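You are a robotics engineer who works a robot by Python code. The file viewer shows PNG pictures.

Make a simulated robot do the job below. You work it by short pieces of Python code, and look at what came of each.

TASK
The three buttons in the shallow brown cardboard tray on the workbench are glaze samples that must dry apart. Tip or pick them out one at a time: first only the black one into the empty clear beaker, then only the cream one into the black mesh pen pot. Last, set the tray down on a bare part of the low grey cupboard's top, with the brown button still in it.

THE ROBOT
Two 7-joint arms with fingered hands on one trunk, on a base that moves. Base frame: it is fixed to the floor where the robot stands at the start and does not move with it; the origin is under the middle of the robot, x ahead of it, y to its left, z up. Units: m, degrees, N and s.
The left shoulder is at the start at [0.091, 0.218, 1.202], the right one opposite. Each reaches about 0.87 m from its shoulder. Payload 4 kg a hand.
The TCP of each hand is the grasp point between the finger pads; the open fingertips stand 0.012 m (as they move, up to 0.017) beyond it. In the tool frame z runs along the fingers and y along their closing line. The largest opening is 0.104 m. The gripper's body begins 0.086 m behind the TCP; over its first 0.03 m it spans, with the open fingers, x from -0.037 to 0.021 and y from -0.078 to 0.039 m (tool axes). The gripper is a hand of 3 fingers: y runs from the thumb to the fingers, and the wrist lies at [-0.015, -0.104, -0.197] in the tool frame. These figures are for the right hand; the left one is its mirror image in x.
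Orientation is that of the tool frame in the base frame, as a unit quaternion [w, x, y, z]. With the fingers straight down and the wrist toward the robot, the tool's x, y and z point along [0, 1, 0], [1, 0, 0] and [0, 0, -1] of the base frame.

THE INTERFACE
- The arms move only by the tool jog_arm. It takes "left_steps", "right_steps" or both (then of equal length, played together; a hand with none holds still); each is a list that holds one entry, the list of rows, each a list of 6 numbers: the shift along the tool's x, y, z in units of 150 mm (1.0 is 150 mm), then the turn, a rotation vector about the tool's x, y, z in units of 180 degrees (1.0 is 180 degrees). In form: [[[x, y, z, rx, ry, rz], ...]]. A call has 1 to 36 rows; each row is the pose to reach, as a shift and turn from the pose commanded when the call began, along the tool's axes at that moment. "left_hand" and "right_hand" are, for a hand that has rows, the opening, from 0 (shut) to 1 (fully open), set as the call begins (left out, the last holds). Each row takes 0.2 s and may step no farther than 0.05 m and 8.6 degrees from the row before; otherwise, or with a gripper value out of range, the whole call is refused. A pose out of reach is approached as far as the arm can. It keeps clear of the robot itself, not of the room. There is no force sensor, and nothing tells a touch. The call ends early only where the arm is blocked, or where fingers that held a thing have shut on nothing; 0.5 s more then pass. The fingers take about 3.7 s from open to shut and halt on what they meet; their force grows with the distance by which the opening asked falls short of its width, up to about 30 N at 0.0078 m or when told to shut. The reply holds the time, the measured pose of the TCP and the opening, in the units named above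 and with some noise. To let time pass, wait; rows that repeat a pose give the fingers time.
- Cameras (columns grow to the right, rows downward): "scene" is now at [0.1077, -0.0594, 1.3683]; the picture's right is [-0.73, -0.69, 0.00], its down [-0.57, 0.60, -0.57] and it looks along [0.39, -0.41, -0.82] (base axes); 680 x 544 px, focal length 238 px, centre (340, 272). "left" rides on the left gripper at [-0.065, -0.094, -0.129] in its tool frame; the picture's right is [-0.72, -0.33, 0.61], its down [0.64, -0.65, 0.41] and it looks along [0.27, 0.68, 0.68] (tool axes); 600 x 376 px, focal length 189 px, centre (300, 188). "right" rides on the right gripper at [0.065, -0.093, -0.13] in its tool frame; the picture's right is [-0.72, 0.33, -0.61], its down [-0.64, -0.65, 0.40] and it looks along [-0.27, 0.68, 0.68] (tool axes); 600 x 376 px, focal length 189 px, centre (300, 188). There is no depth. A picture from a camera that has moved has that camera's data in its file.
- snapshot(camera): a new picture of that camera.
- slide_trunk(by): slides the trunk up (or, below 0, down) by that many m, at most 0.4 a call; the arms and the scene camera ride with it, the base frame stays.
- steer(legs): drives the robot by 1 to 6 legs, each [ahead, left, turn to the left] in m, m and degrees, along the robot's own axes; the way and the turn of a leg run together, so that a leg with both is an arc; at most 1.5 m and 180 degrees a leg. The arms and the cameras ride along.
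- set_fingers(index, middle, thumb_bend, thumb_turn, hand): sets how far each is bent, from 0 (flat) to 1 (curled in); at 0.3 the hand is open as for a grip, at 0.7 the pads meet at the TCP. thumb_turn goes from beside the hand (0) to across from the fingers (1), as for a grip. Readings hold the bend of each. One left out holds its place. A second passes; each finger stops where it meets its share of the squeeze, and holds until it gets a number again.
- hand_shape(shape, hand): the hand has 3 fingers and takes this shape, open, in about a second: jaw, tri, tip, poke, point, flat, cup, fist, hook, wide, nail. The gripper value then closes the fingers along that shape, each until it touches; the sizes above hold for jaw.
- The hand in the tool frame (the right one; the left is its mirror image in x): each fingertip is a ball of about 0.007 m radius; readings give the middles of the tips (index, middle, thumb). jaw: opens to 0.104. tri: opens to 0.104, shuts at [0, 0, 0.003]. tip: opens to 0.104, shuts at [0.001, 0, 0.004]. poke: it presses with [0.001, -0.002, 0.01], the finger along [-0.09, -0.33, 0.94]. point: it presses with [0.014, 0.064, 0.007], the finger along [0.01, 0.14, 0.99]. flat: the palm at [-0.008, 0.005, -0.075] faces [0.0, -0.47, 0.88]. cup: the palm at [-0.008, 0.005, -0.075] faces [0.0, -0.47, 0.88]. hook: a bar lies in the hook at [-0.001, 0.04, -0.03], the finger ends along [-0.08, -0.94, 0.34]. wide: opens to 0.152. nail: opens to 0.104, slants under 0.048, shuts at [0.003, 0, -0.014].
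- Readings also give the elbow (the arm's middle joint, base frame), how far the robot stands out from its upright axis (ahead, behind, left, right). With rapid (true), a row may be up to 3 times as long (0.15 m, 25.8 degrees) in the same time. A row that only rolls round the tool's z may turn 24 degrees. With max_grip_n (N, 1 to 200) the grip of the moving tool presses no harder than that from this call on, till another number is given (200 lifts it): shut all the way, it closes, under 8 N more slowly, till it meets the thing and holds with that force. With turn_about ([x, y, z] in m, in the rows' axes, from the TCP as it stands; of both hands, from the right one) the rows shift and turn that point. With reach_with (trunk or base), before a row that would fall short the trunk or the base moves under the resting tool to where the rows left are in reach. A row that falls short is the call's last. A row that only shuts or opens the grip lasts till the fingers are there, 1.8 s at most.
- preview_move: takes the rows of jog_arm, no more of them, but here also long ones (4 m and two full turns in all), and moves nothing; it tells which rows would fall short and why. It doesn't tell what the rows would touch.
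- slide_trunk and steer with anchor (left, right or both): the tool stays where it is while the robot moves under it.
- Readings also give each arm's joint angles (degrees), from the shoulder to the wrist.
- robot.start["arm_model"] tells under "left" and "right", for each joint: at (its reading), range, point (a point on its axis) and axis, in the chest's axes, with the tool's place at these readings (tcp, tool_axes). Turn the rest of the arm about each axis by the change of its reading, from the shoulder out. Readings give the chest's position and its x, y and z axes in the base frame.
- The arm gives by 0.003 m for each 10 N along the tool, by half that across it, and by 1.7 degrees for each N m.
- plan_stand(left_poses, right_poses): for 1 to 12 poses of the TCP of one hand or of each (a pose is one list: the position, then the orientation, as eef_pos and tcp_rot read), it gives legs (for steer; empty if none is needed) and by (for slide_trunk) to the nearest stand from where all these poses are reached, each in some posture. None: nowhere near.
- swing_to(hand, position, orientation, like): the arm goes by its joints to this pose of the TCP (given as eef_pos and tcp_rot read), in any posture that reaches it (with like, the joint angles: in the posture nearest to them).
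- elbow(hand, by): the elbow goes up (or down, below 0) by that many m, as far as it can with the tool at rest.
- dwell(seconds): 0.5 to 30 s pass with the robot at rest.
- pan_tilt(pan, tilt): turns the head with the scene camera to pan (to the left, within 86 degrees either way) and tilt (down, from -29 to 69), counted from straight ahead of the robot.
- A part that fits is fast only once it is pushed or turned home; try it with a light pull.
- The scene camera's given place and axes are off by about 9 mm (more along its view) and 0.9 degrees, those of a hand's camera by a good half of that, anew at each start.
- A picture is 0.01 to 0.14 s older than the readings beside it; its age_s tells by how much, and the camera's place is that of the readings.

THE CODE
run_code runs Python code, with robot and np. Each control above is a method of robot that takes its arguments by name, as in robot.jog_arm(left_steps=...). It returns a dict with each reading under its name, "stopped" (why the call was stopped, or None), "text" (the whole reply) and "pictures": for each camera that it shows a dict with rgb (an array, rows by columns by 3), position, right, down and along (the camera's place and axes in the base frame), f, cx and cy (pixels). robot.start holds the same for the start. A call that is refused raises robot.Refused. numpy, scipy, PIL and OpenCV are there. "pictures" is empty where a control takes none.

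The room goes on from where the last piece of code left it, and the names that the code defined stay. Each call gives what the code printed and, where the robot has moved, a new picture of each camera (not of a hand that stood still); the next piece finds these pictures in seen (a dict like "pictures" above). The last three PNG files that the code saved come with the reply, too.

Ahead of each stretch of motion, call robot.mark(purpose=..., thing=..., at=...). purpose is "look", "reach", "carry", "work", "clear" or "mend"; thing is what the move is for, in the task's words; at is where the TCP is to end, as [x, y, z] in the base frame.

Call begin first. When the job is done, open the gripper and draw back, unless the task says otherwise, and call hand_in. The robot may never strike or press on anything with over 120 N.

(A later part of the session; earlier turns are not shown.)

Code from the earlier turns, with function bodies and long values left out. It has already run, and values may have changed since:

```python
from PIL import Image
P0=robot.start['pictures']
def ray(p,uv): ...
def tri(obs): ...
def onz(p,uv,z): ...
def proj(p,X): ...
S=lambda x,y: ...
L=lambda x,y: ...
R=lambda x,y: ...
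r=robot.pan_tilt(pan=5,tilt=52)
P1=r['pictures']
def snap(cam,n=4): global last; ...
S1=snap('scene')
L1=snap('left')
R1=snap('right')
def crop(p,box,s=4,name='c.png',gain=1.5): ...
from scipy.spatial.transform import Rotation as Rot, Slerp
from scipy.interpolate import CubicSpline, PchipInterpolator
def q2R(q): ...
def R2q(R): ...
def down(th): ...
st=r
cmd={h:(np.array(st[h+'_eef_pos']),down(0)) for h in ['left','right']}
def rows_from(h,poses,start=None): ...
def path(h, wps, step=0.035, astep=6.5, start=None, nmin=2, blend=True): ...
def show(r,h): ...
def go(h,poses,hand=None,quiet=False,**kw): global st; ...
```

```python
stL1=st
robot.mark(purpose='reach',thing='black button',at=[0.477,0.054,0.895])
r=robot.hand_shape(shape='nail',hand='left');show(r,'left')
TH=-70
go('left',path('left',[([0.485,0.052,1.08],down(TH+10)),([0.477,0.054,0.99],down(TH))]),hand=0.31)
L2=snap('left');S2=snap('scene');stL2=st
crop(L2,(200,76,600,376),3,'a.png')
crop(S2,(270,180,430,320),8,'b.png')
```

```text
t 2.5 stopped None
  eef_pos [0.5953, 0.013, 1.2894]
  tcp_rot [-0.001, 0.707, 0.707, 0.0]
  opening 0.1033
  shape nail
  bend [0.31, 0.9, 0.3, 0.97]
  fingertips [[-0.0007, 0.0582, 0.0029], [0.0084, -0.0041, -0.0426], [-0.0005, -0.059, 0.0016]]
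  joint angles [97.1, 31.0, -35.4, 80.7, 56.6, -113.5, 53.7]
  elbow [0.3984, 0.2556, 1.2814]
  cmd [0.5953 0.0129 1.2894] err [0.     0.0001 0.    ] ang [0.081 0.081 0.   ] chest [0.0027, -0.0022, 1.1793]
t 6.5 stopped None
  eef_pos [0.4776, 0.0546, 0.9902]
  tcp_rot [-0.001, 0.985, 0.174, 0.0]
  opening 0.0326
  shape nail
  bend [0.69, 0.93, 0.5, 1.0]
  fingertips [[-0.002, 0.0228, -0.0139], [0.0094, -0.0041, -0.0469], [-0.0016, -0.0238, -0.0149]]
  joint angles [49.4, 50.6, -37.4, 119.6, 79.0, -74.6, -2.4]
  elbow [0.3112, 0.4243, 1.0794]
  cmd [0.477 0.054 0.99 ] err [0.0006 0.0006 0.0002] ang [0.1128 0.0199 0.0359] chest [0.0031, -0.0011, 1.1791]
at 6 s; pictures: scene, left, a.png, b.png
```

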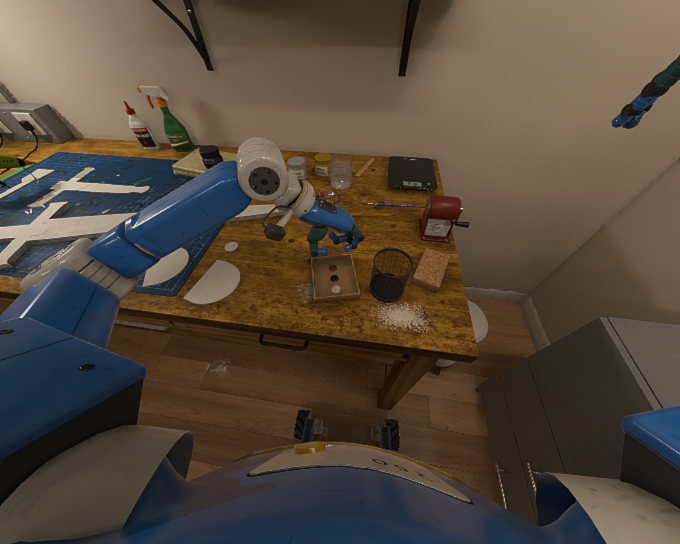

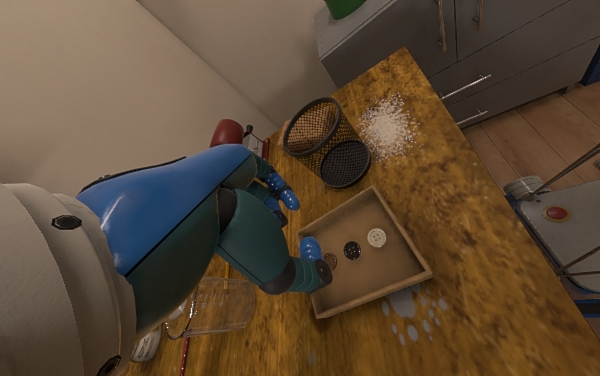

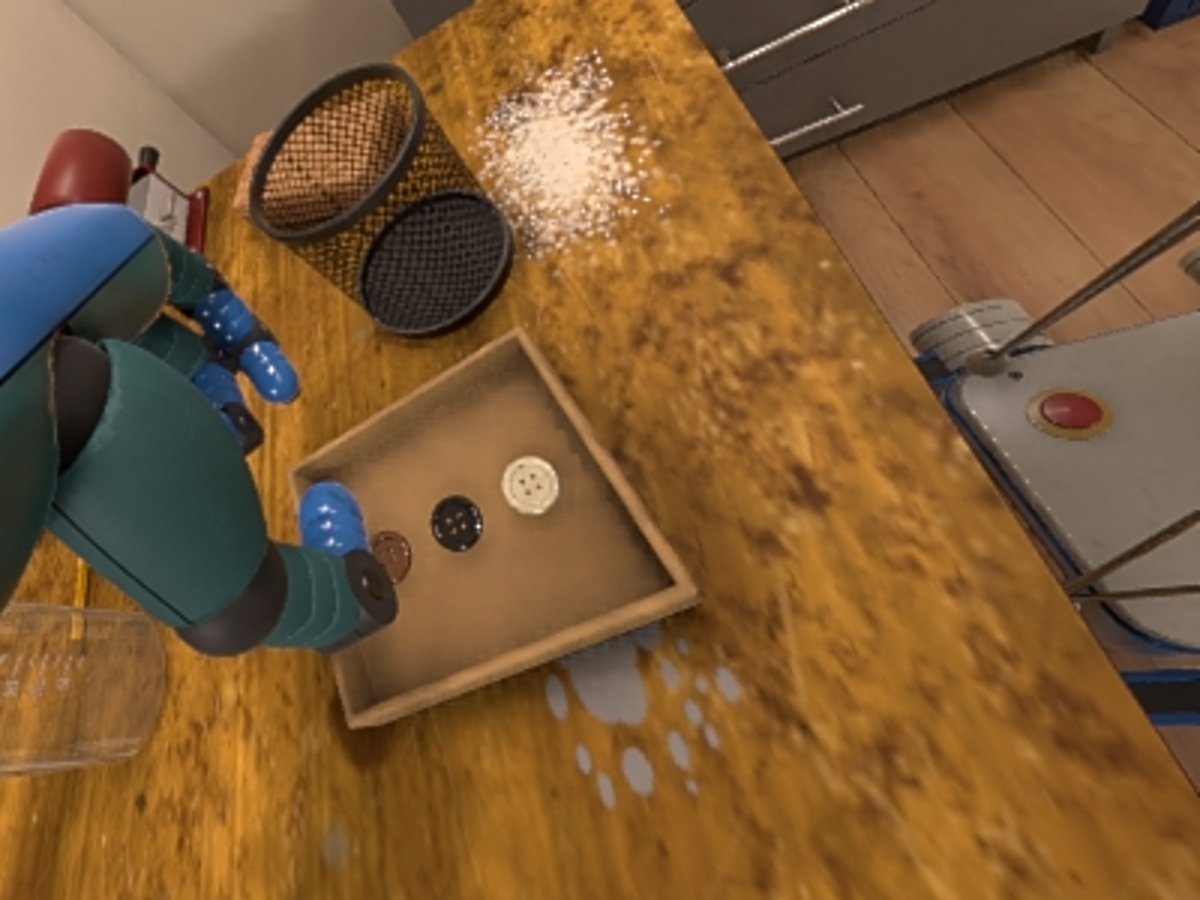

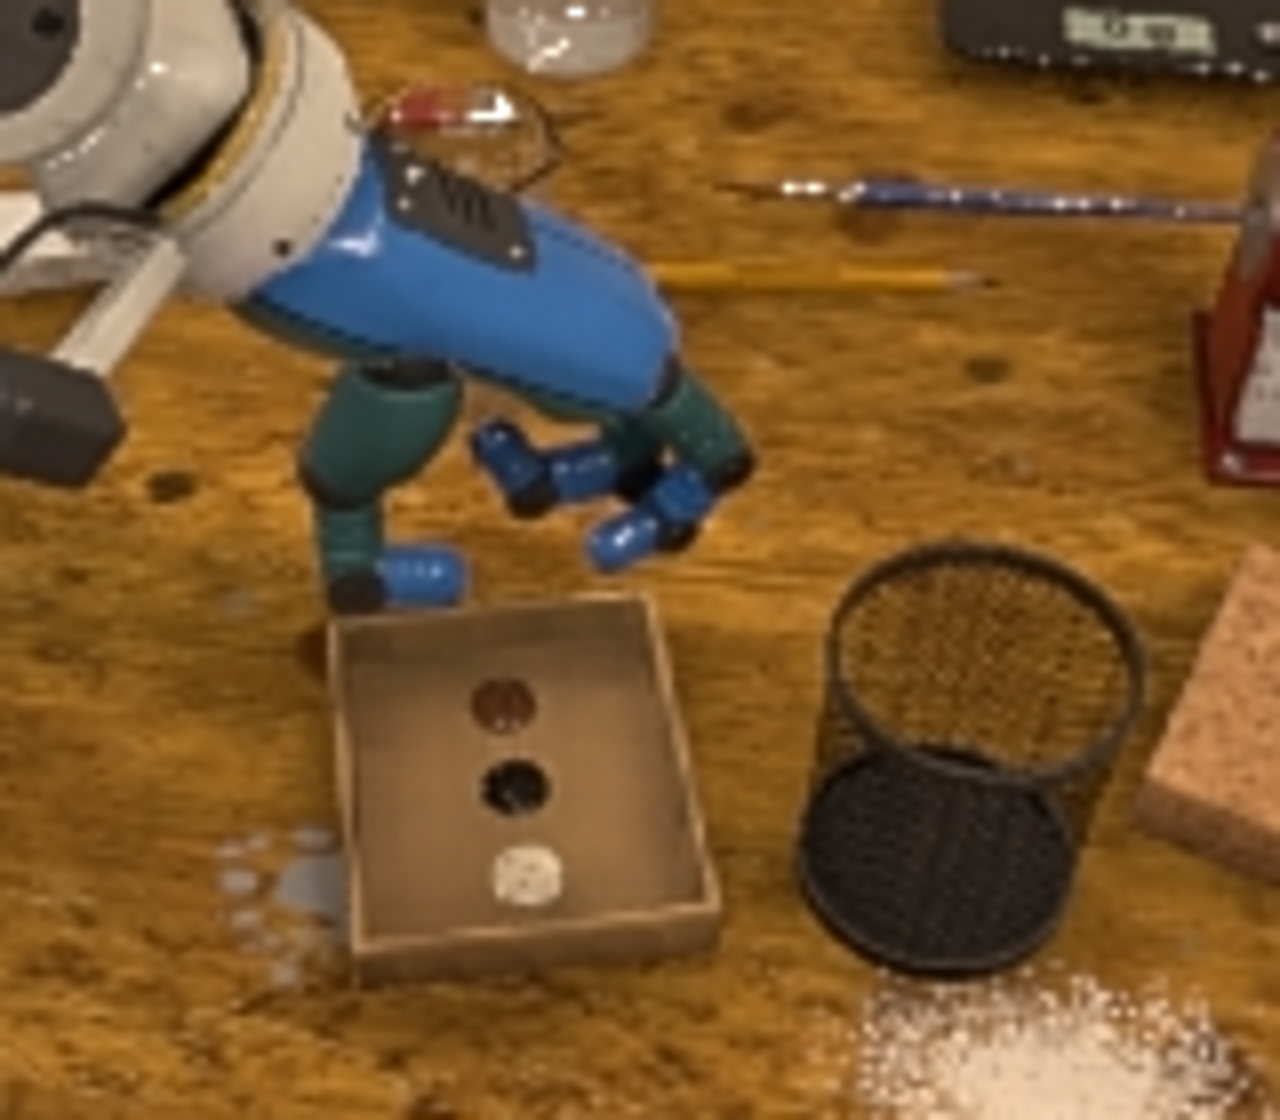

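```python
from PIL import ImageDraw
def tips(s,h):
    return np.array(s[h+'_eef_pos'])+q2R(s[h+'_tcp_rot']).apply(np.array(s[h+'_fingertips']))
def cropm(p,box,s,name,pts=[],balls=[],lines=[],gain=1.5):
    im=Image.fromarray(np.clip(np.asarray(p['rgb'],float)*gain,0,255).astype(np.uint8)).crop(box)
    im=im.resize((im.width*s,im.height*s),Image.BICUBIC);d=ImageDraw.Draw(im)
    f=lambda X:(proj(p,X)-box[:2])*s
    for X in pts:
        u=f(X);d.line([u[0]-6,u[1],u[0]+6,u[1]],fill='red');d.line([u[0],u[1]-6,u[0],u[1]+6],fill='red')
    for X,rr in balls:
        v=np.array(X)-p['position'];v/=np.linalg.norm(v);a=np.cross(v,[0.3,0.1,1]);a/=np.linalg.norm(a);b=np.cross(v,a)
        d.line([tuple(f(X+rr*(a*np.cos(t)+b*np.sin(t)))) for t in np.linspace(0,2*np.pi,40)],fill='yellow')
    for l in lines: d.line([tuple(f(X)) for X in l],fill='lime')
    im.save(name)
T=tips(stL2,'left')
cropm(L2,(260,165,440,325),7,'a.png',balls=[(t,0.007) for t in T])
cropm(S2,(295,215,375,310),13,'b.png',balls=[(t,0.007) for t in T])
T1=tips(stL1,'left')
cropm(L1,(250,155,370,325),7,'c.png',balls=[(t,0.007) for t in T1])
```

```text
at 6 s; pictures: a.png, b.png, c.png
```

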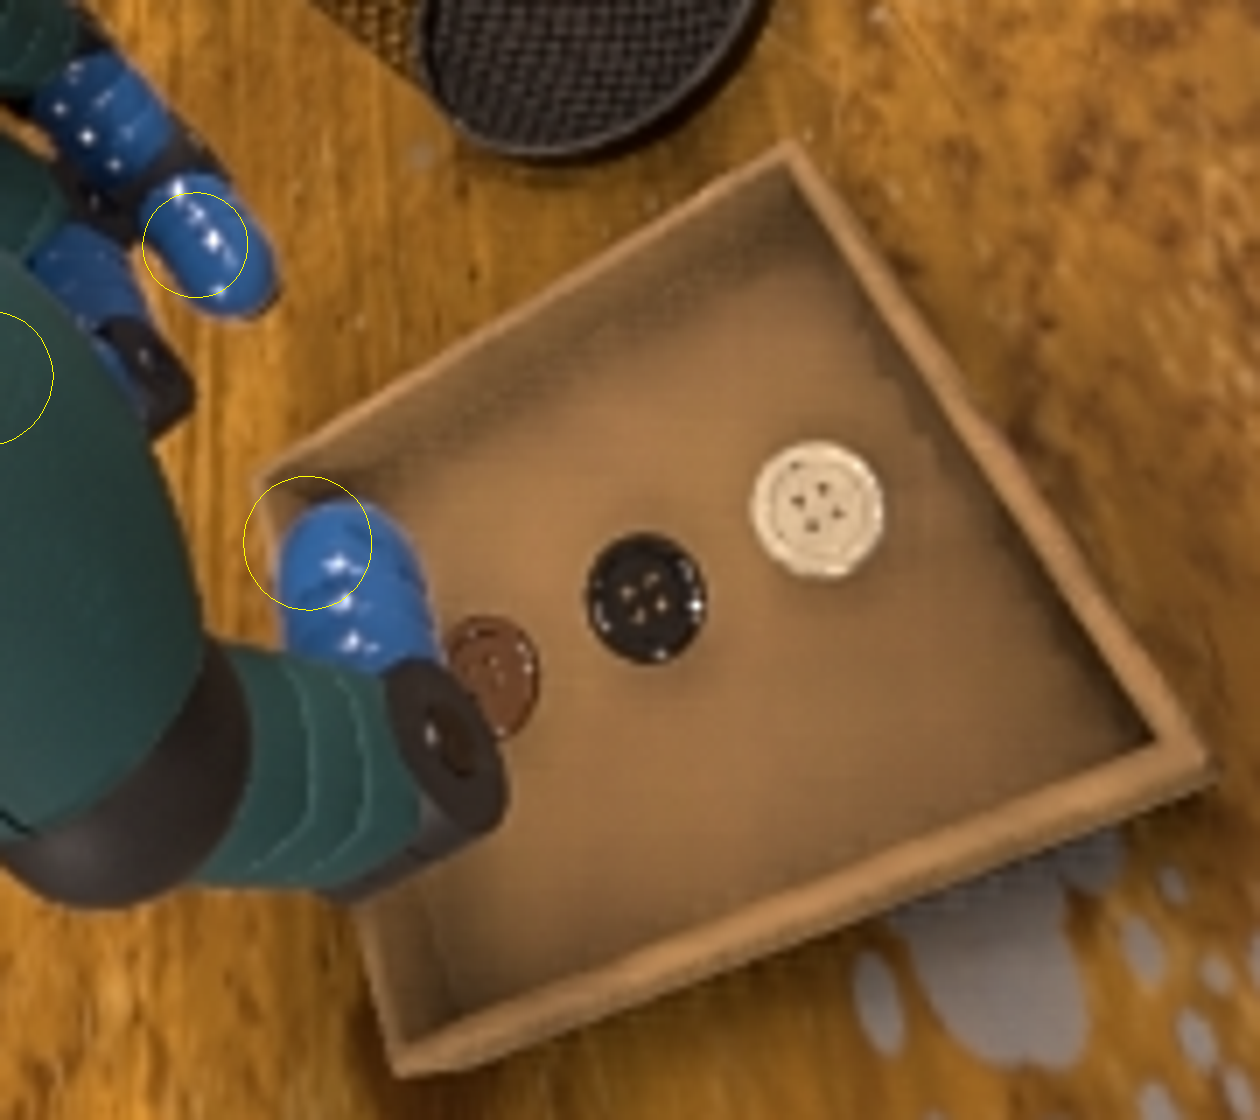

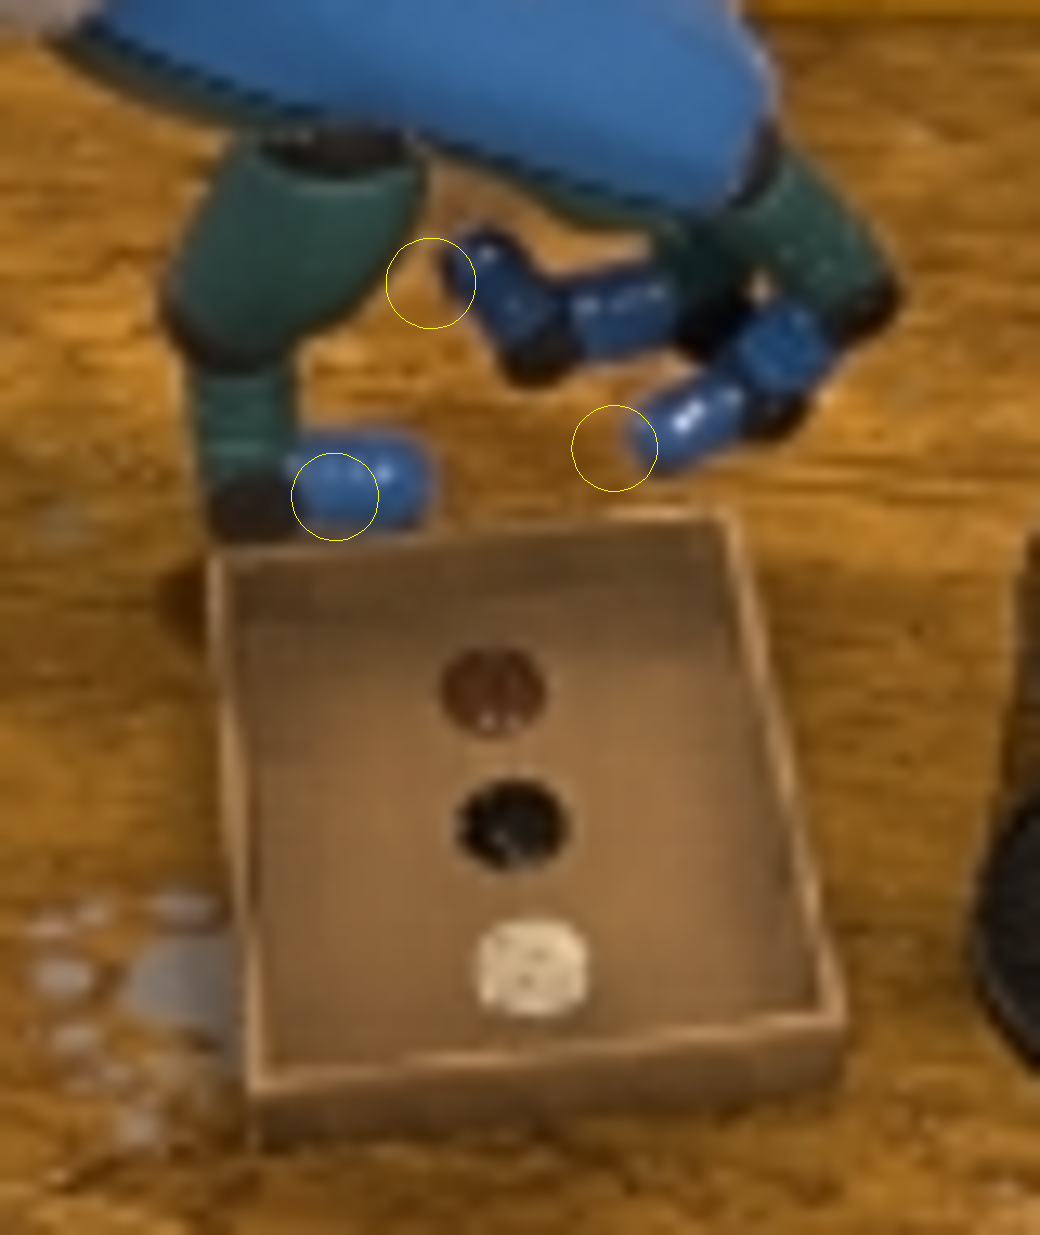

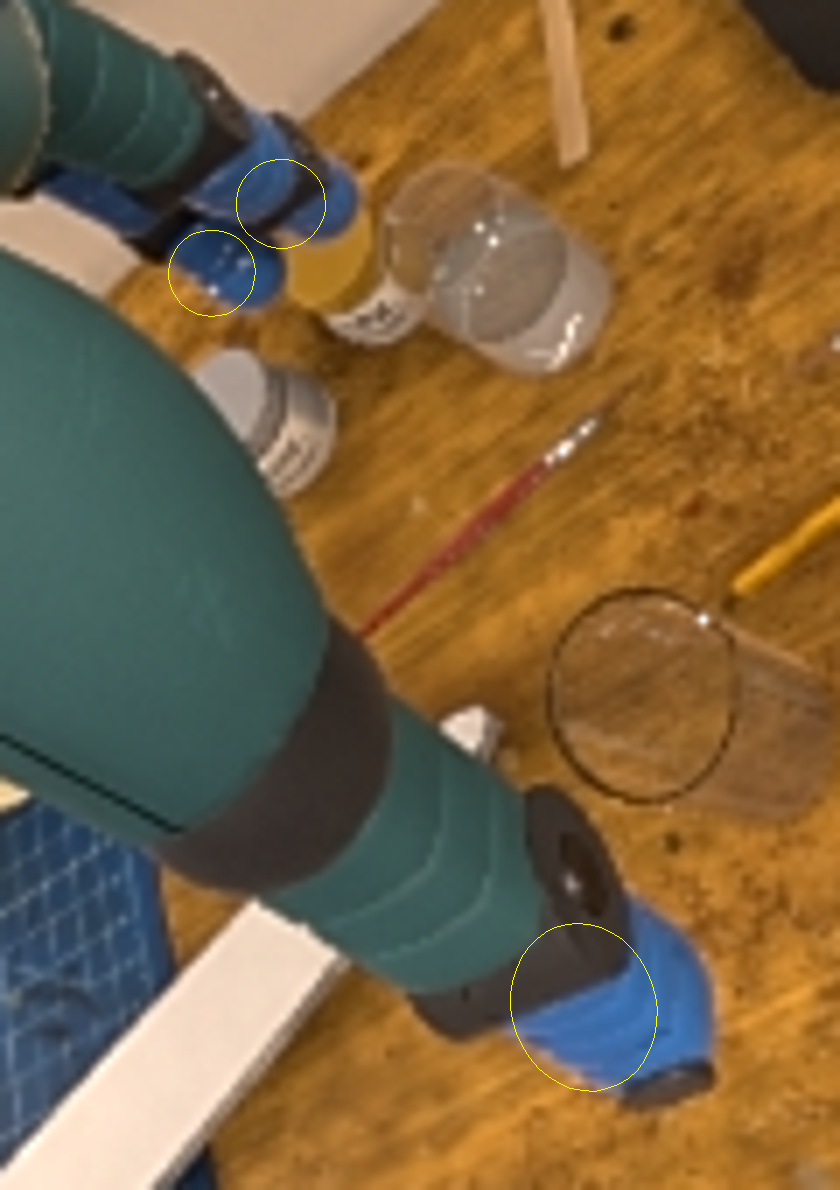

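```python
import cv2
from scipy.optimize import least_squares
def projN(p,X):
    v=X-p['position'];z=v@p['along']
    return np.stack([p['cx']+p['f']*(v@p['right'])/z,p['cy']+p['f']*(v@p['down'])/z],-1)
def ortho(p,z,xr=(0.3,0.9),yr=(-0.3,0.35),res=0.001):
    xs=np.arange(xr[1],xr[0],-res);ys=np.arange(yr[1],yr[0],-res)
    X,Y=np.meshgrid(xs,ys,indexing='ij');W=np.stack([X,Y,0*X+z],-1)
    uv=projN(p,W)-0.5
    uv[((W-p['position'])@p['along'])<0]=-10
    return cv2.remap(np.asarray(p['rgb'],np.float32),uv[...,0].astype(np.float32),uv[...,1].astype(np.float32),cv2.INTER_CUBIC),W
views={'S0':('scene',P0['scene']),'S1':('scene',S1),'S2':('scene',S2),'L1':('left',L1),'L2':('left',L2),'R1':('right',R1)}
def corr(p,c):
    A=np.array([p['right'],p['down'],p['along']]).T
    B=A@Rot.from_rotvec(c[3:6]).as_matrix()
    q=dict(p);q['position']=p['position']+A@c[:3];q['right'],q['down'],q['along']=B.T
    return q
cu=lambda o,s:(lambda x,y:np.array([o[0]+x/s,o[1]+y/s]))
l2=cu((260,165),7);l1c=cu((250,155),7);s2=cu((295,215),13);l1=cu((370,286),9);s0=cu((0,140),4);r1=cu((0,0),4);s1=cu((290,180),9);l1a=cu((300,150),4)
known=[('L2',l2(228,272),T[0],0.7),('L2',l2(350,568),T[2],0.9),('L1',l1c(318,198),T1[0],0.8),('L1',l1c(243,268),T1[1],0.8),('L1',l1c(640,1010),T1[2],1.5),
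('S2',s2(668,435),T[0],0.4),('S2',s2(390,478),T[2],0.4),('S2',s2(482,268),T[1],0.4)]
feat={'black':{'L2':l2(647,598),'L1':l1(540,530),'S2':s2(513,824),'S0':s0(683,769)},
'cream':{'L2':l2(818,509),'L1':l1(704,715),'S2':s2(532,968),'S0':s0(724,801)},
'brown':{'L2':l2(490,677),'L1':l1(396,370),'S2':s2(494,692),'S0':s0(641,737),'R1':r1(94,505)},
'nearR':{'L2':l2(793,141),'L1':l1(1079,733),'S2':s2(845,1022)},
'nearL':{'L2':l2(1207,757),'S2':s2(250,1092)},
'farL':{'L2':l2(394,1072),'L1':l1(117,402),'S2':s2(210,552)},
'farR':{'L2':l2(251,479),'L1':l1(423,93),'S2':s2(731,507),'R1':r1(296,517)},
'penciltip':{'S0':s0(745,356),'L1':l1a(422,198),'R1':r1(786,536),'S1':s1(938,317)},
}
def woodmask(im):
    r_,g,b=im[...,0],im[...,1],im[...,2]
    return ((r_>35)&(b<0.42*r_)&(g>0.5*r_)).astype(np.float32)
def hp(im):
    g=np.log(im.sum(2).clip(1)+10);return cv2.GaussianBlur(g,(0,0),1.5)-cv2.GaussianBlur(g,(0,0),7)
def matches(a,b,cal,z,H=22,Sr=14,thr=0.7,**kw):
    pa=corr(views[a][1],cal[views[a][0]]);pb=corr(views[b][1],cal[views[b][0]])
    A,W=ortho(pa,z,**kw);B,_=ortho(pb,z,**kw);ma,mb=woodmask(A),woodmask(B);A,B=hp(A),hp(B);out=[]
    for i in range(H+Sr,A.shape[0]-H-Sr,25):
        for j in range(H+Sr,A.shape[1]-H-Sr,25):
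            if ma[i-H:i+H+1,j-H:j+H+1].mean()<0.95 or mb[i-H:i+H+1,j-H:j+H+1].mean()<0.95: continue
            m=cv2.matchTemplate(B[i-H-Sr:i+H+Sr+1,j-H-Sr:j+H+Sr+1],A[i-H:i+H+1,j-H:j+H+1],cv2.TM_CCOEFF_NORMED)
            k=np.unravel_index(m.argmax(),m.shape)
            if m.max()<thr or min(k)==0 or max(k)==2*Sr: continue
            sp=lambda a_,b_,c_:0.5*(a_-c_)/(a_-2*b_+c_)
            di=k[0]-Sr+sp(*m[k[0]-1:k[0]+2,k[1]]);dj=k[1]-Sr+sp(*m[k[0],k[1]-1:k[1]+2])
            out.append((a,proj(pa,W[i,j]),b,proj(pb,W[i,j]-np.array([di,dj,0])*0.001)))
    return out
cal={k:np.zeros(6) for k in ['scene','left','right']};zt=0.89
def BA(M):
    fk=list(feat)
    def res(x):
        c={'scene':x[0:6],'left':x[6:12],'right':x[12:18]};z=x[18]
        V={k:corr(v[1],c[v[0]]) for k,v in views.items()};o=[]
        for k,s in [('scene',1),('left',0.6),('right',0.6)]:
            o+=list(c[k][:3]/(0.006*s))+list(c[k][3:]/(0.01*s))
        for v,uv,X,s in known: o+=list((proj(V[v],X)-uv)/s)
        for i,k in enumerate(fk):
            for v,uv in feat[k].items(): o+=list((proj(V[v],x[19+3*i:22+3*i])-uv)/0.4)
        for a,ua,b,ub in M: o+=list((onz(V[a],ua,z)-onz(V[b],ub,z))[:2]/0.0012)
        return np.array(o)
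    x0=np.r_[cal['scene'],cal['left'],cal['right'],zt,np.concatenate([tri([(views[v][1],uv) for v,uv in feat[k].items()])[0] for k in fk])]
    s=least_squares(res,x0,loss='soft_l1',x_scale=0.001)
    sd=np.sqrt(np.diag(np.linalg.inv(s.jac.T@s.jac)))
    return s,sd,{k:s.x[19+3*i:22+3*i] for i,k in enumerate(fk)}
pairs=[('L1','L2'),('L1','S1'),('L2','S1'),('L1','R1'),('R1','S1'),('S0','L1'),('R1','L2')]
for it in range(2):
    M=[]
    for a,b in pairs:
        m=matches(a,b,cal,zt);m=m[::max(1,len(m)//30)];M+=m;print(a,b,len(m),end='; ')
    s,sd,F=BA(M);cal={'scene':s.x[0:6],'left':s.x[6:12],'right':s.x[12:18]};zt=s.x[18]
    print('\n',cal,zt,sd[18],np.sqrt(np.mean(s.fun**2)))
print(s.fun[18:18+16]);print(sd[19:22])
for k in F: print(k,F[k])
```

```text
L1 L2 6; L1 S1 31; L2 S1 20; L1 R1 40; R1 S1 37; S0 L1 31; R1 L2 10; 
 {'scene': array([-0.0037,  0.0064,  0.0012,  0.0082, -0.0093, -0.0011]), 'left': array([-0.0044, -0.0025,  0.0029, -0.0051, -0.0024, -0.0031]), 'right': array([ 0.0022, -0.0057,  0.001 ,  0.0051, -0.0152,  0.0018])} 0.8962425355595395 0.0006543378454217952 0.5401360089977435
L1 L2 6; L1 S1 34; L2 S1 26; L1 R1 39; R1 S1 38; S0 L1 33; R1 L2 13; 
 {'scene': array([-0.0038,  0.0065,  0.0012,  0.0083, -0.0091, -0.001 ]), 'left': array([-0.0043, -0.0025,  0.0028, -0.0048, -0.0026, -0.0029]), 'right': array([ 0.0028, -0.006 ,  0.0008,  0.0047, -0.0158,  0.0017])} 0.8962330021433473 0.0006455994794422924 0.8760290240419619
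[ 0.4535 -2.7024  0.1217 -0.2568 -1.1633  2.713  -0.4487  2.5808 -0.5309
  2.9453 -0.3022 -0.2448 -0.5847  0.6514  0.363  -0.2281]
[0.0005 0.0005 0.0011]
black [0.4777 0.0598 0.9013]
cream [0.4453 0.0524 0.9026]
brown [0.5093 0.0674 0.9025]
nearR [ 0.4288 -0.0046  0.9168]
nearL [0.405  0.0965 0.9182]
farL [0.5263 0.1244 0.9182]
farR [0.55   0.0236 0.9163]
penciltip [ 0.7386 -0.0975  0.9   ]
at 6 s; pictures: none, as the robot has not moved
```

```python
cL=lambda p:corr(p,cal['left']);cS=lambda p:corr(p,cal['scene']);cR=lambda p:corr(p,cal['right'])
circ=lambda c,r_:[np.array(c)+r_*np.array([np.cos(t),np.sin(t),0]) for t in np.linspace(0,2*np.pi,50)]
cropm(cL(L2),(240,140,400,310),7,'a.png',balls=[(t,0.007) for t in T],lines=[circ(F[k],0.01) for k in ['black','cream']])
cropm(cS(S2),(295,215,375,310),13,'b.png',balls=[(t,0.007) for t in T],lines=[circ(F[k],0.01) for k in ['black','cream']])
cropm(cL(L1),(250,155,370,325),7,'c.png',balls=[(t,0.007) for t in T1])
def totool(s,h,X): return q2R(s[h+'_tcp_rot']).inv().apply(X-np.array(s[h+'_eef_pos']))
def ontool(p,uv,s,h,x=0):
    o,d=ray(p,uv);o=totool(s,h,o);d=q2R(s[h+'_tcp_rot']).inv().apply(d);return o+d*(x-o[0])/d[0]
for n,uv in {'thumb IP outer':(207,505),'thumb IP centre':(255,500),'thumb MCP outer':(160,305),'idx DIP centre':(770,405),'idx DIP outer':(798,432),'idx PIP outer':(903,300),'mid DIP':(535,388)}.items():
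    print(n,ontool(cS(S2),s2(*uv),stL2,'left',-0.002))
print(ontool(cL(L2),l2(445,740),stL2,'left',-0.010))
print(totool(stL2,'left',tri([(cL(L2),l2(445,740)),(cS(S2),s2(255,518))])[0]))
```

```text
thumb IP outer [-0.002  -0.0529 -0.0179]
thumb IP centre [-0.002  -0.0452 -0.0169]
thumb MCP outer [-0.002  -0.0554 -0.0618]
idx DIP centre [-0.002   0.0404 -0.016 ]
idx DIP outer [-0.002   0.0456 -0.0083]
idx PIP outer [-0.002   0.0619 -0.0342]
mid DIP [-0.002   0.001  -0.0301]
[-0.01   -0.0491 -0.0274]
[-0.0051 -0.0456 -0.0166]
at 6 s; pictures: a.png, b.png, c.png
```

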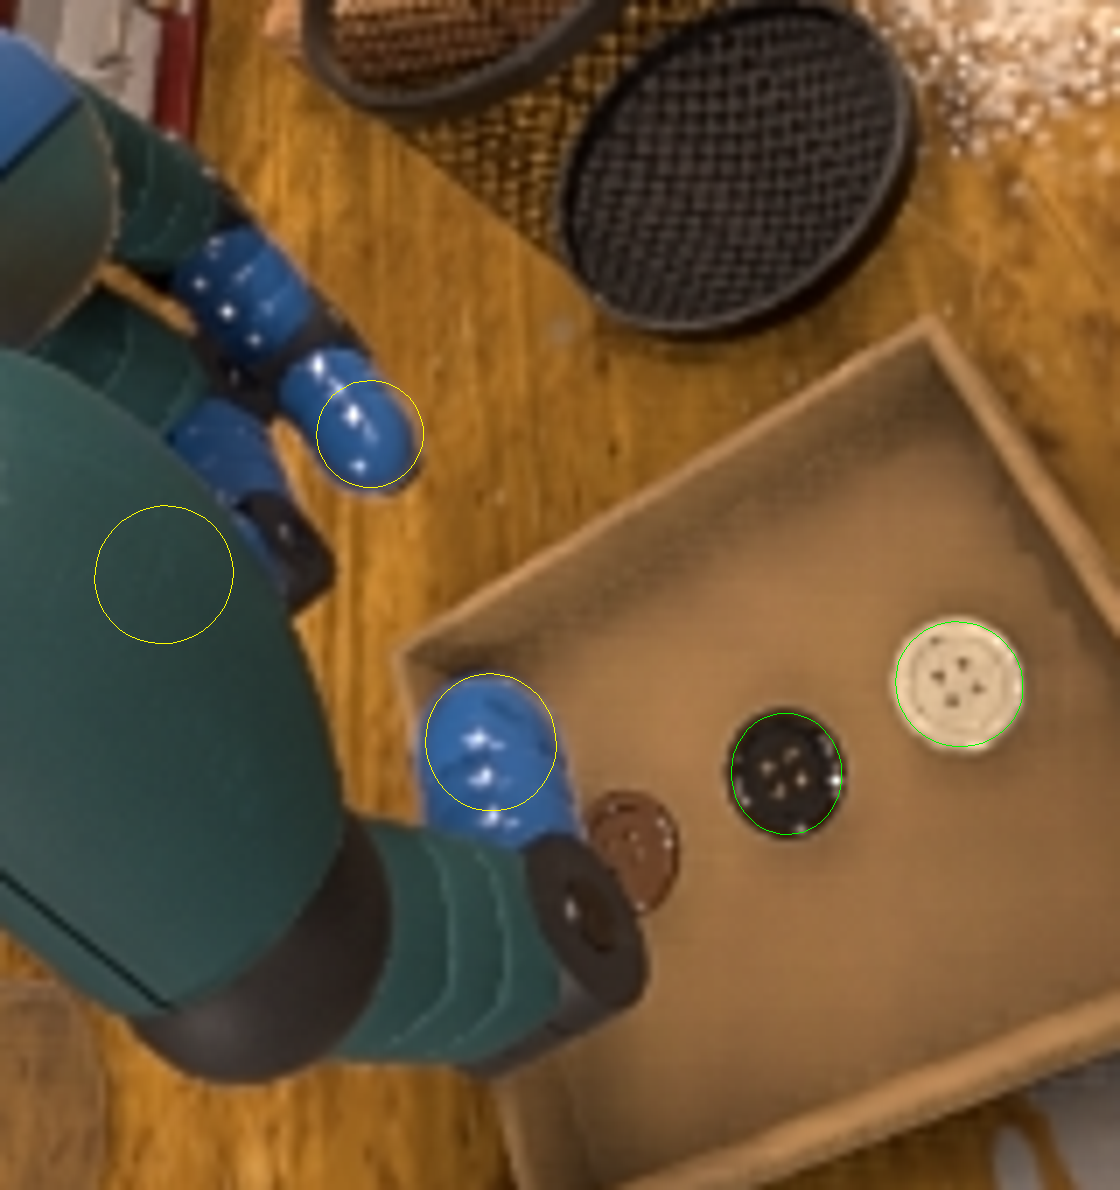

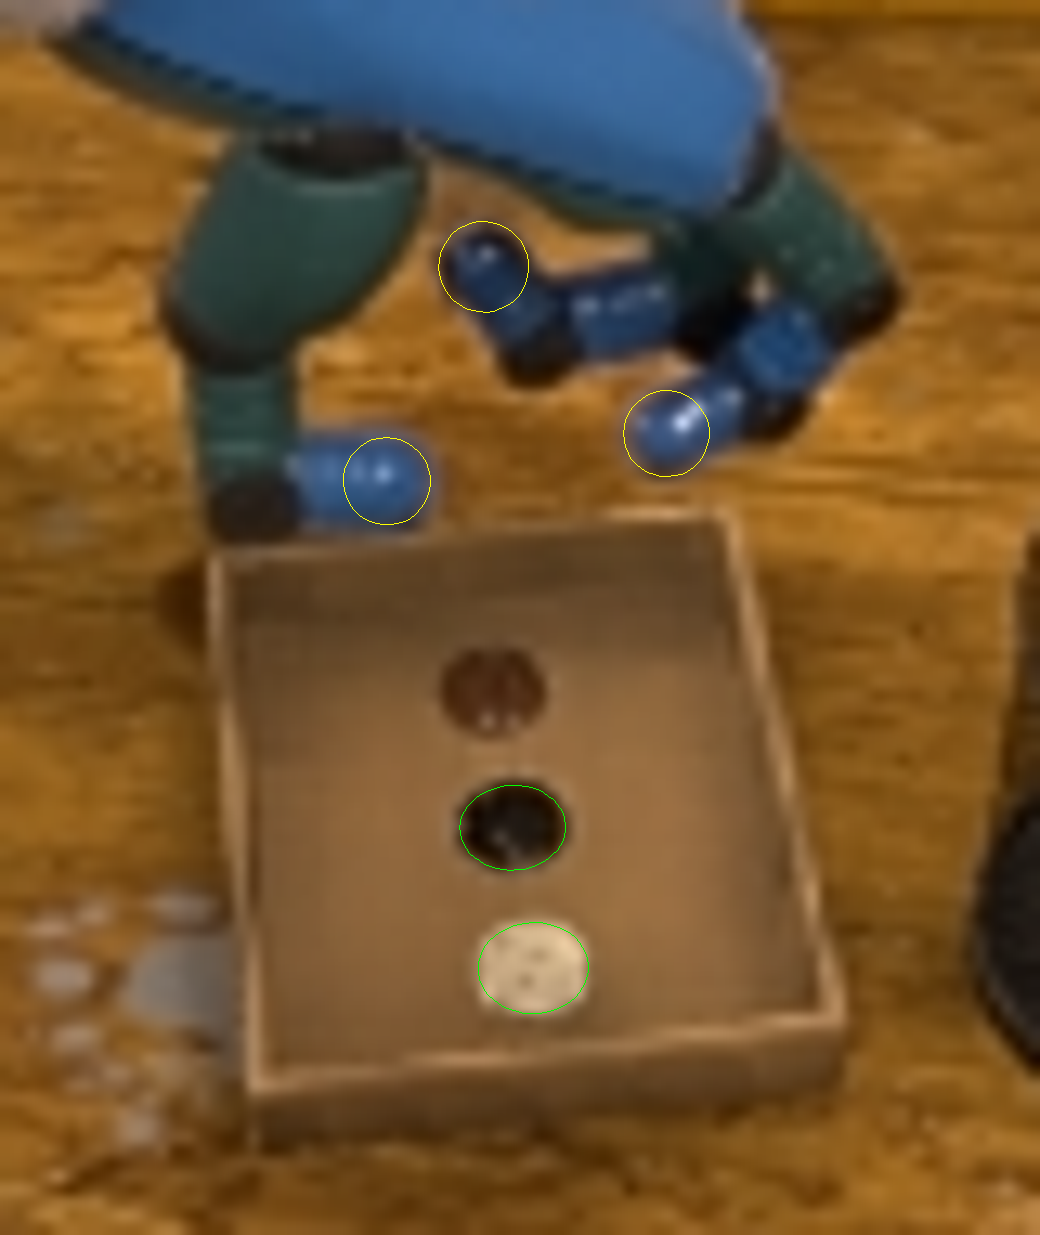

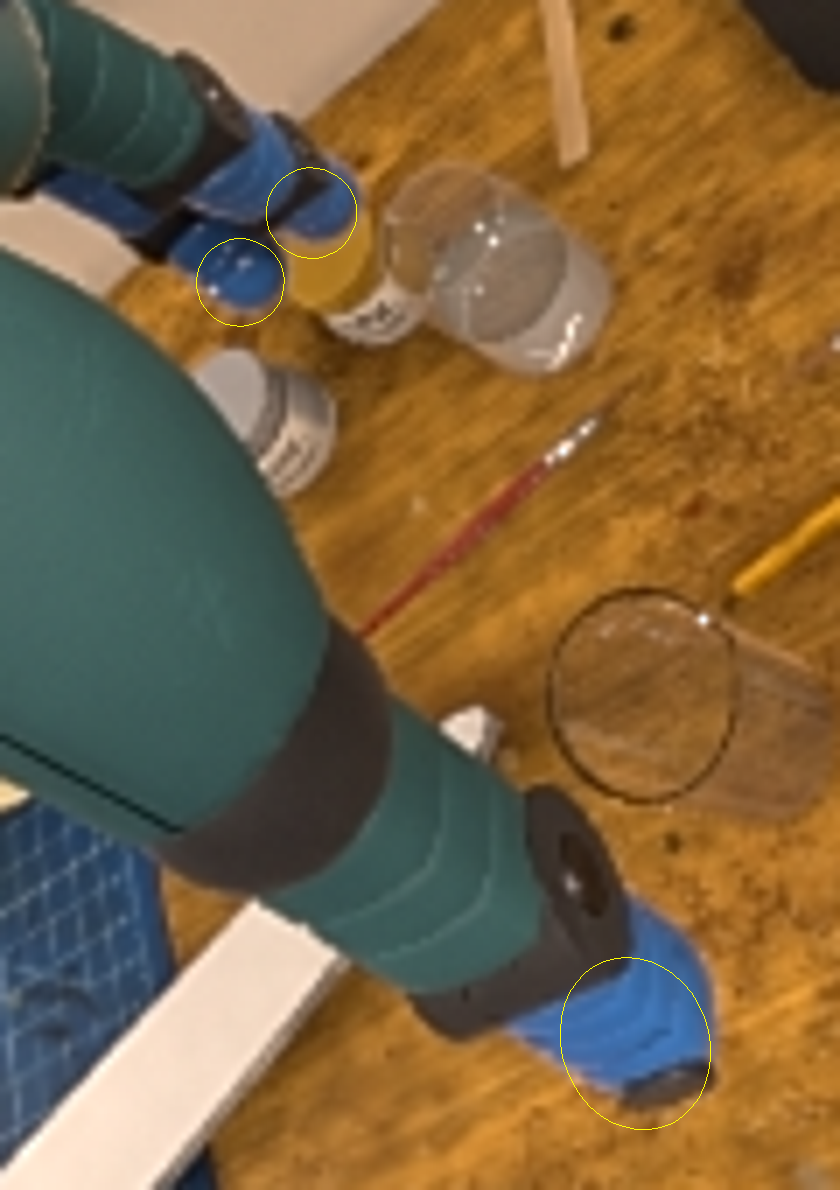

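```python
TH=-28
pc=np.array([-0.002,-0.0005,0])
def tcp_for(b,th,z): 
    p=np.array([b[0],b[1],0])-down(th).apply(pc);p[2]=z;return p
robot.mark(purpose='reach',thing='black button',at=list(tcp_for(F['black'],TH,0.892)))
go('left',path('left',[(tcp_for(F['black'],TH,0.917),down(TH))]))
L3=snap('left');S3=snap('scene');stL3=st;T3=tips(st,'left')
cropm(cL(L3),(250,130,430,310),7,'a.png',balls=[(t,0.007) for t in T3],lines=[circ(F[k],0.0105) for k in ['black','cream']])
cropm(cS(S3),(295,225,375,320),13,'b.png',balls=[(t,0.007) for t in T3])
```

```text
t 8.8 stopped None
  eef_pos [0.4795, 0.0636, 0.9183]
  tcp_rot [-0.001, 0.857, 0.516, 0.0]
  opening 0.0326
  shape nail
  bend [0.69, 0.93, 0.5, 1.0]
  fingertips [[-0.002, 0.0228, -0.0139], [0.0094, -0.0041, -0.0469], [-0.0016, -0.0238, -0.0149]]
  joint angles [40.3, 46.1, -44.4, 128.7, 40.0, -82.4, 44.6]
  elbow [0.2874, 0.4168, 1.0237]
  cmd [0.479  0.0613 0.917 ] err [0.0005 0.0023 0.0013] ang [0.0982 0.059  0.1043] chest [0.003, -0.0012, 1.1791]
at 9 s; pictures: scene, left, a.png, b.png
```

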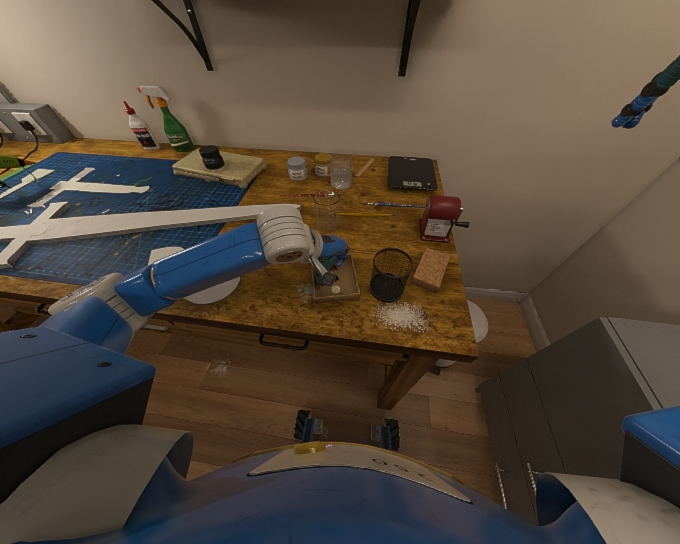

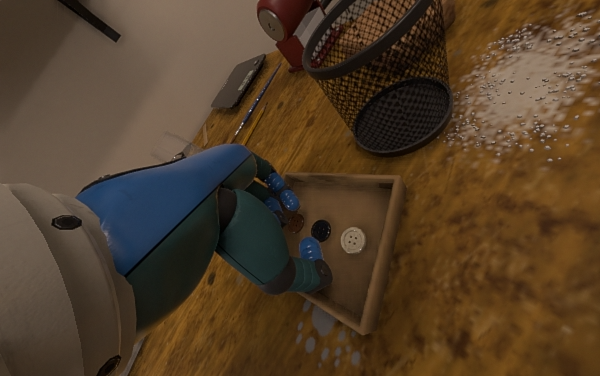

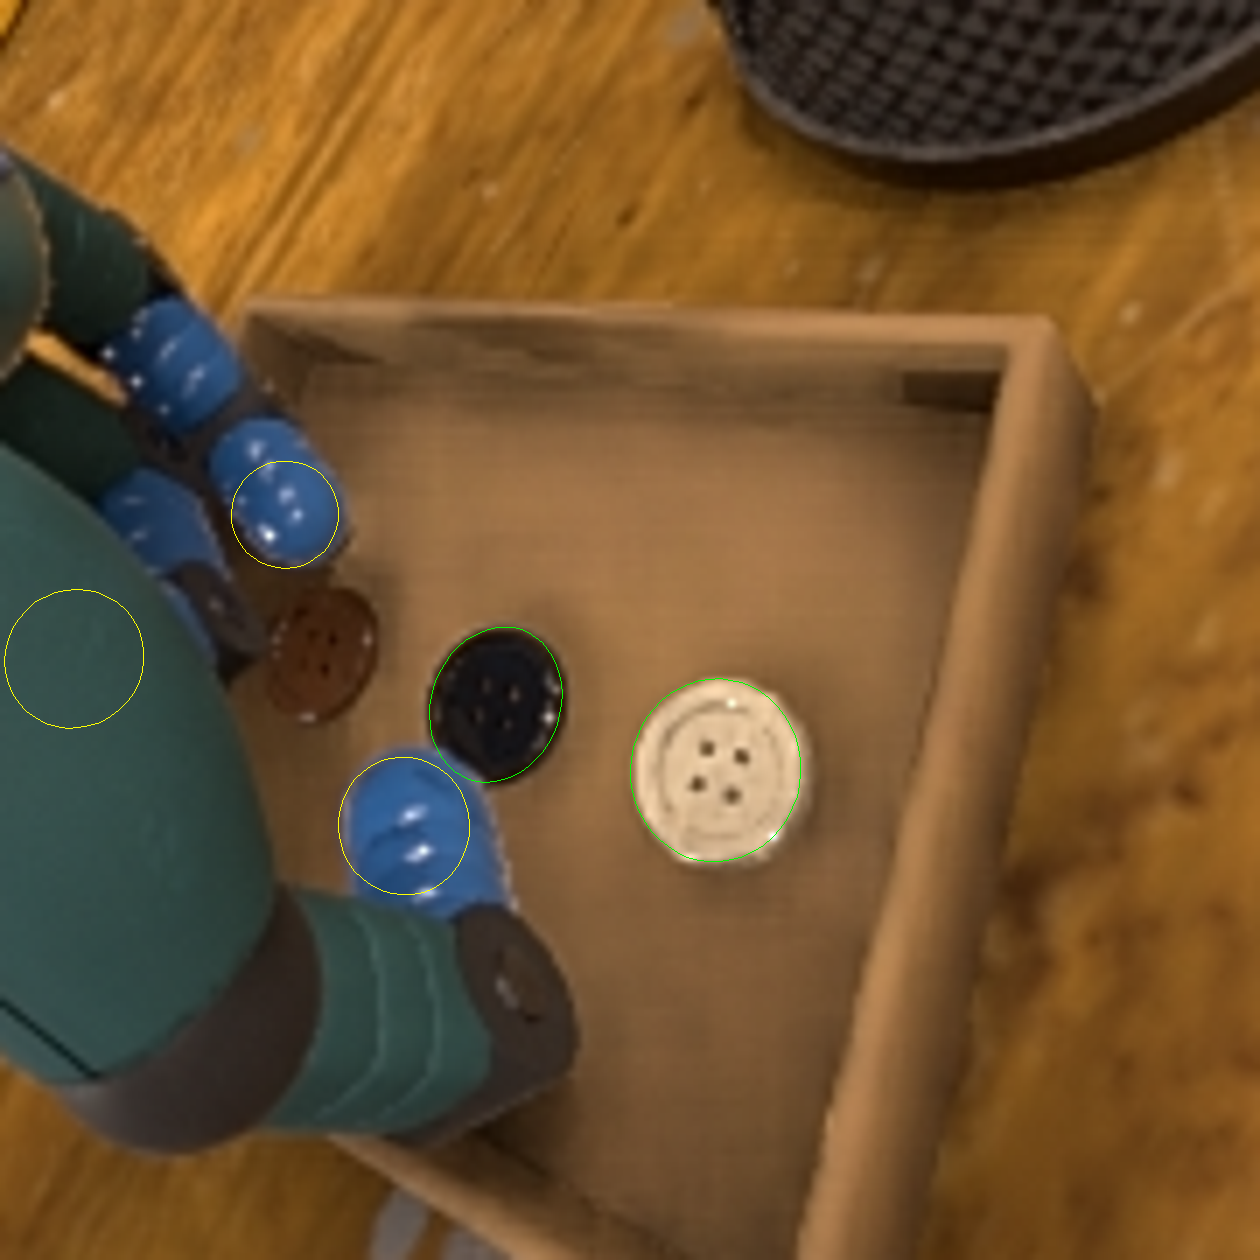

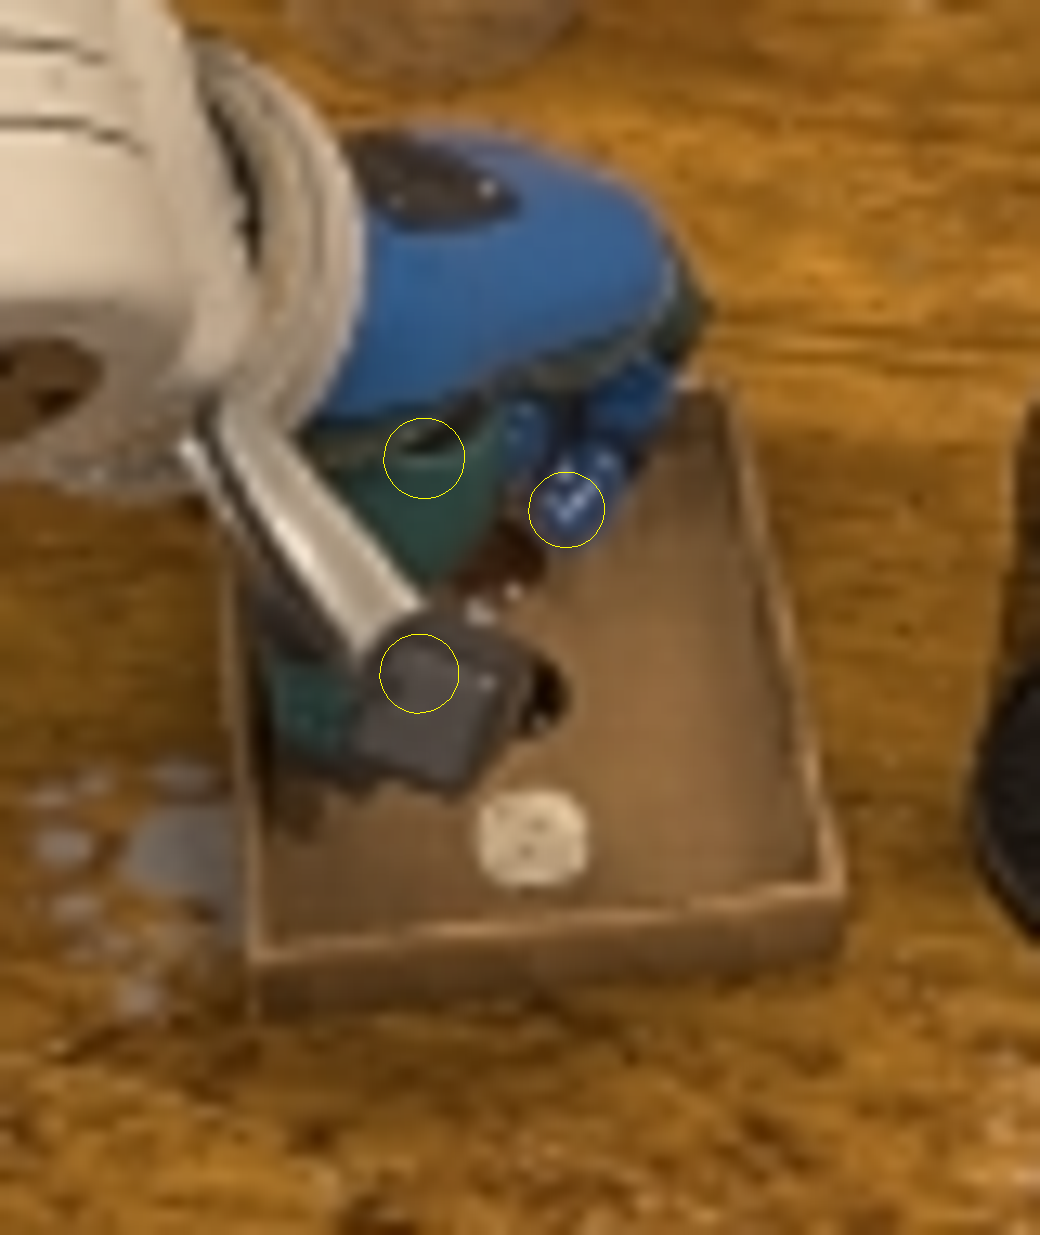

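```python
print(last.keys())
def camoff(p,s,h): return totool(s,h,p['position'])
print(camoff(L1,stL1,'left'),camoff(L2,stL2,'left'),camoff(L3,stL3,'left'))
l3=cu((250,130),7)
views['L3']=('left',L3)
feat['black']['L3']=l3(498,705);feat['cream']['L3']=l3(719,771);feat['brown']['L3']=l3(319,653)
feat['nearR']['L3']=l3(1052,317);feat['farR']['L3']=l3(244,298)
known[0]=('L2',l2(226,268),T[0],0.7);known[1]=('L2',l2(353,573),T[2],0.7)
known[2]=('L1',l1c(318,198),T1[0],1.5);known[3]=('L1',l1c(243,268),T1[1],1.5);known[4]=('L1',l1c(640,1020),T1[2],3)
for a,b in [('L3','L2'),('L3','S1'),('L3','L1')]:
    m=matches(a,b,cal,zt);m=m[::max(1,len(m)//30)];M+=m;print(a,b,len(m),end='; ')
s,sd,F=BA(M);cal={'scene':s.x[0:6],'left':s.x[6:12],'right':s.x[12:18]};zt=s.x[18]
print('\n',cal,zt,sd[18],np.sqrt(np.mean(s.fun**2)))
print(s.fun[18:18+16]);print(sd[19:22])
for k in F: print(k,F[k],totool(stL3,'left',F[k]))
```

```text
dict_keys(['stopped', 'text', 'taken', 'pictures'])
[-0.0666 -0.0901 -0.1296] [-0.0646 -0.0938 -0.1314] [-0.0664 -0.0933 -0.1304]
L3 L2 3; L3 S1 43; L3 L1 42; 
 {'scene': array([-0.0041,  0.0064,  0.0015,  0.0076, -0.0078,  0.0001]), 'left': array([-0.005 , -0.0027,  0.0038, -0.0046,  0.0009, -0.0028]), 'right': array([ 0.003 , -0.006 ,  0.0011,  0.003 , -0.0159,  0.0018])} 0.8957602386007671 0.0005849784728609301 0.7619990316570772
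[ 0.9129 -1.3823  0.0126 -0.294  -0.6619  1.5921 -0.33    1.5523 -0.0363
  1.4101 -0.8266 -0.5184 -1.1397  0.4421 -0.2136 -0.4908]
[0.0004 0.0003 0.0009]
black [0.4777 0.0593 0.9009] [-0.0047  0.0005  0.0174]
cream [0.4454 0.052  0.9022] [-0.0262 -0.0247  0.0161]
brown [0.5094 0.0669 0.9023] [0.0169 0.0249 0.016 ]
nearR [ 0.4288 -0.0055  0.9166] [-0.0848 -0.0125  0.0016]
nearL [0.4053 0.0959 0.9178] [-0.0061 -0.0807  0.0007]
farL [0.5266 0.1237 0.9178] [0.0751 0.0135 0.0006]
farR [0.55   0.0231 0.9163] [-0.0028  0.0813  0.0019]
penciltip [ 0.7384 -0.0984  0.8995] [-0.0221  0.3047  0.0183]
at 9 s; pictures: none, as the robot has not moved
```

```python
c0={'left':np.array([-0.065,-0.094,-0.129]),'right':np.array([0.065,-0.093,-0.130])}
def true_state(s,p,h):
    s=dict(s);s[h+'_eef_pos']=p['position']-q2R(s[h+'_tcp_rot']).apply(c0[h]);return s
for p,s_ in [(L1,stL1),(L2,stL2),(L3,stL3)]:
    print(q2R(s_['left_tcp_rot']).inv().apply([p['right'],p['along']]).ravel(), true_state(s_,p,'left')['left_eef_pos'])
t1,t2,t3=[true_state(s_,p,'left') for p,s_ in [(L1,stL1),(L2,stL2),(L3,stL3)]]
T1,T,T3=[tips(t,'left') for t in (t1,t2,t3)]
known=[('L2',l2(226,268),T[0],0.6),('L2',l2(353,573),T[2],0.7),('L1',l1c(318,198),T1[0],0.7),('L1',l1c(243,268),T1[1],0.7),('L1',l1c(640,1020),T1[2],1.5),
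('S2',s2(668,435),T[0],0.4),('S2',s2(390,478),T[2],0.4),('S2',s2(482,268),T[1],0.4)]
s,sd,F=BA(M);cal={'scene':s.x[0:6],'left':s.x[6:12],'right':s.x[12:18]};zt=s.x[18]
print('\n',cal,zt,sd[18],np.sqrt(np.mean(s.fun**2)))
print(s.fun[18:18+16]);print(sd[19:22])
for k in F: print(k,F[k],totool(t3,'left',F[k]))
```

```text
[-0.7197 -0.3266  0.6126  0.2679  0.6835  0.6791] [0.5992 0.0113 1.29  ]
[-0.7209 -0.326   0.6115  0.2684  0.6821  0.6802] [0.478  0.0545 0.9926]
[-0.7199 -0.3284  0.6114  0.2662  0.683   0.6802] [0.4795 0.0621 0.9197]

 {'scene': array([-0.0038,  0.0047, -0.0006,  0.0075, -0.008 , -0.0001]), 'left': array([-0.0066, -0.0039,  0.0021, -0.0048,  0.0009, -0.0029]), 'right': array([ 0.0048, -0.007 , -0.0005,  0.0031, -0.016 ,  0.0017])} 0.8983328588475289 0.0005093194234136214 0.7632244893015891
[ 0.598  -1.1688 -0.5468  0.0474  0.1645 -0.0248  1.0652 -0.2365  0.2314
 -1.9619 -0.8135 -0.7258 -1.0832  0.2161 -0.1692 -0.683 ]
[0.0005 0.0003 0.0009]
black [0.4777 0.0592 0.9035] [-0.0034 -0.0001  0.0162]
cream [0.4454 0.0519 0.9048] [-0.025  -0.0253  0.0149]
brown [0.5094 0.0667 0.9049] [0.0181 0.0243 0.0148]
nearR [ 0.4288 -0.0056  0.9192] [-0.0835 -0.0131  0.0004]
nearL [0.4053 0.0958 0.9205] [-0.0049 -0.0813 -0.0006]
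farL [0.5266 0.1236 0.9203] [ 0.0764  0.0129 -0.0006]
farR [0.55   0.023  0.9189] [-0.0016  0.0807  0.0007]
penciltip [ 0.7385 -0.0985  0.902 ] [-0.0207  0.3041  0.0171]
at 9 s; pictures: none, as the robot has not moved
```

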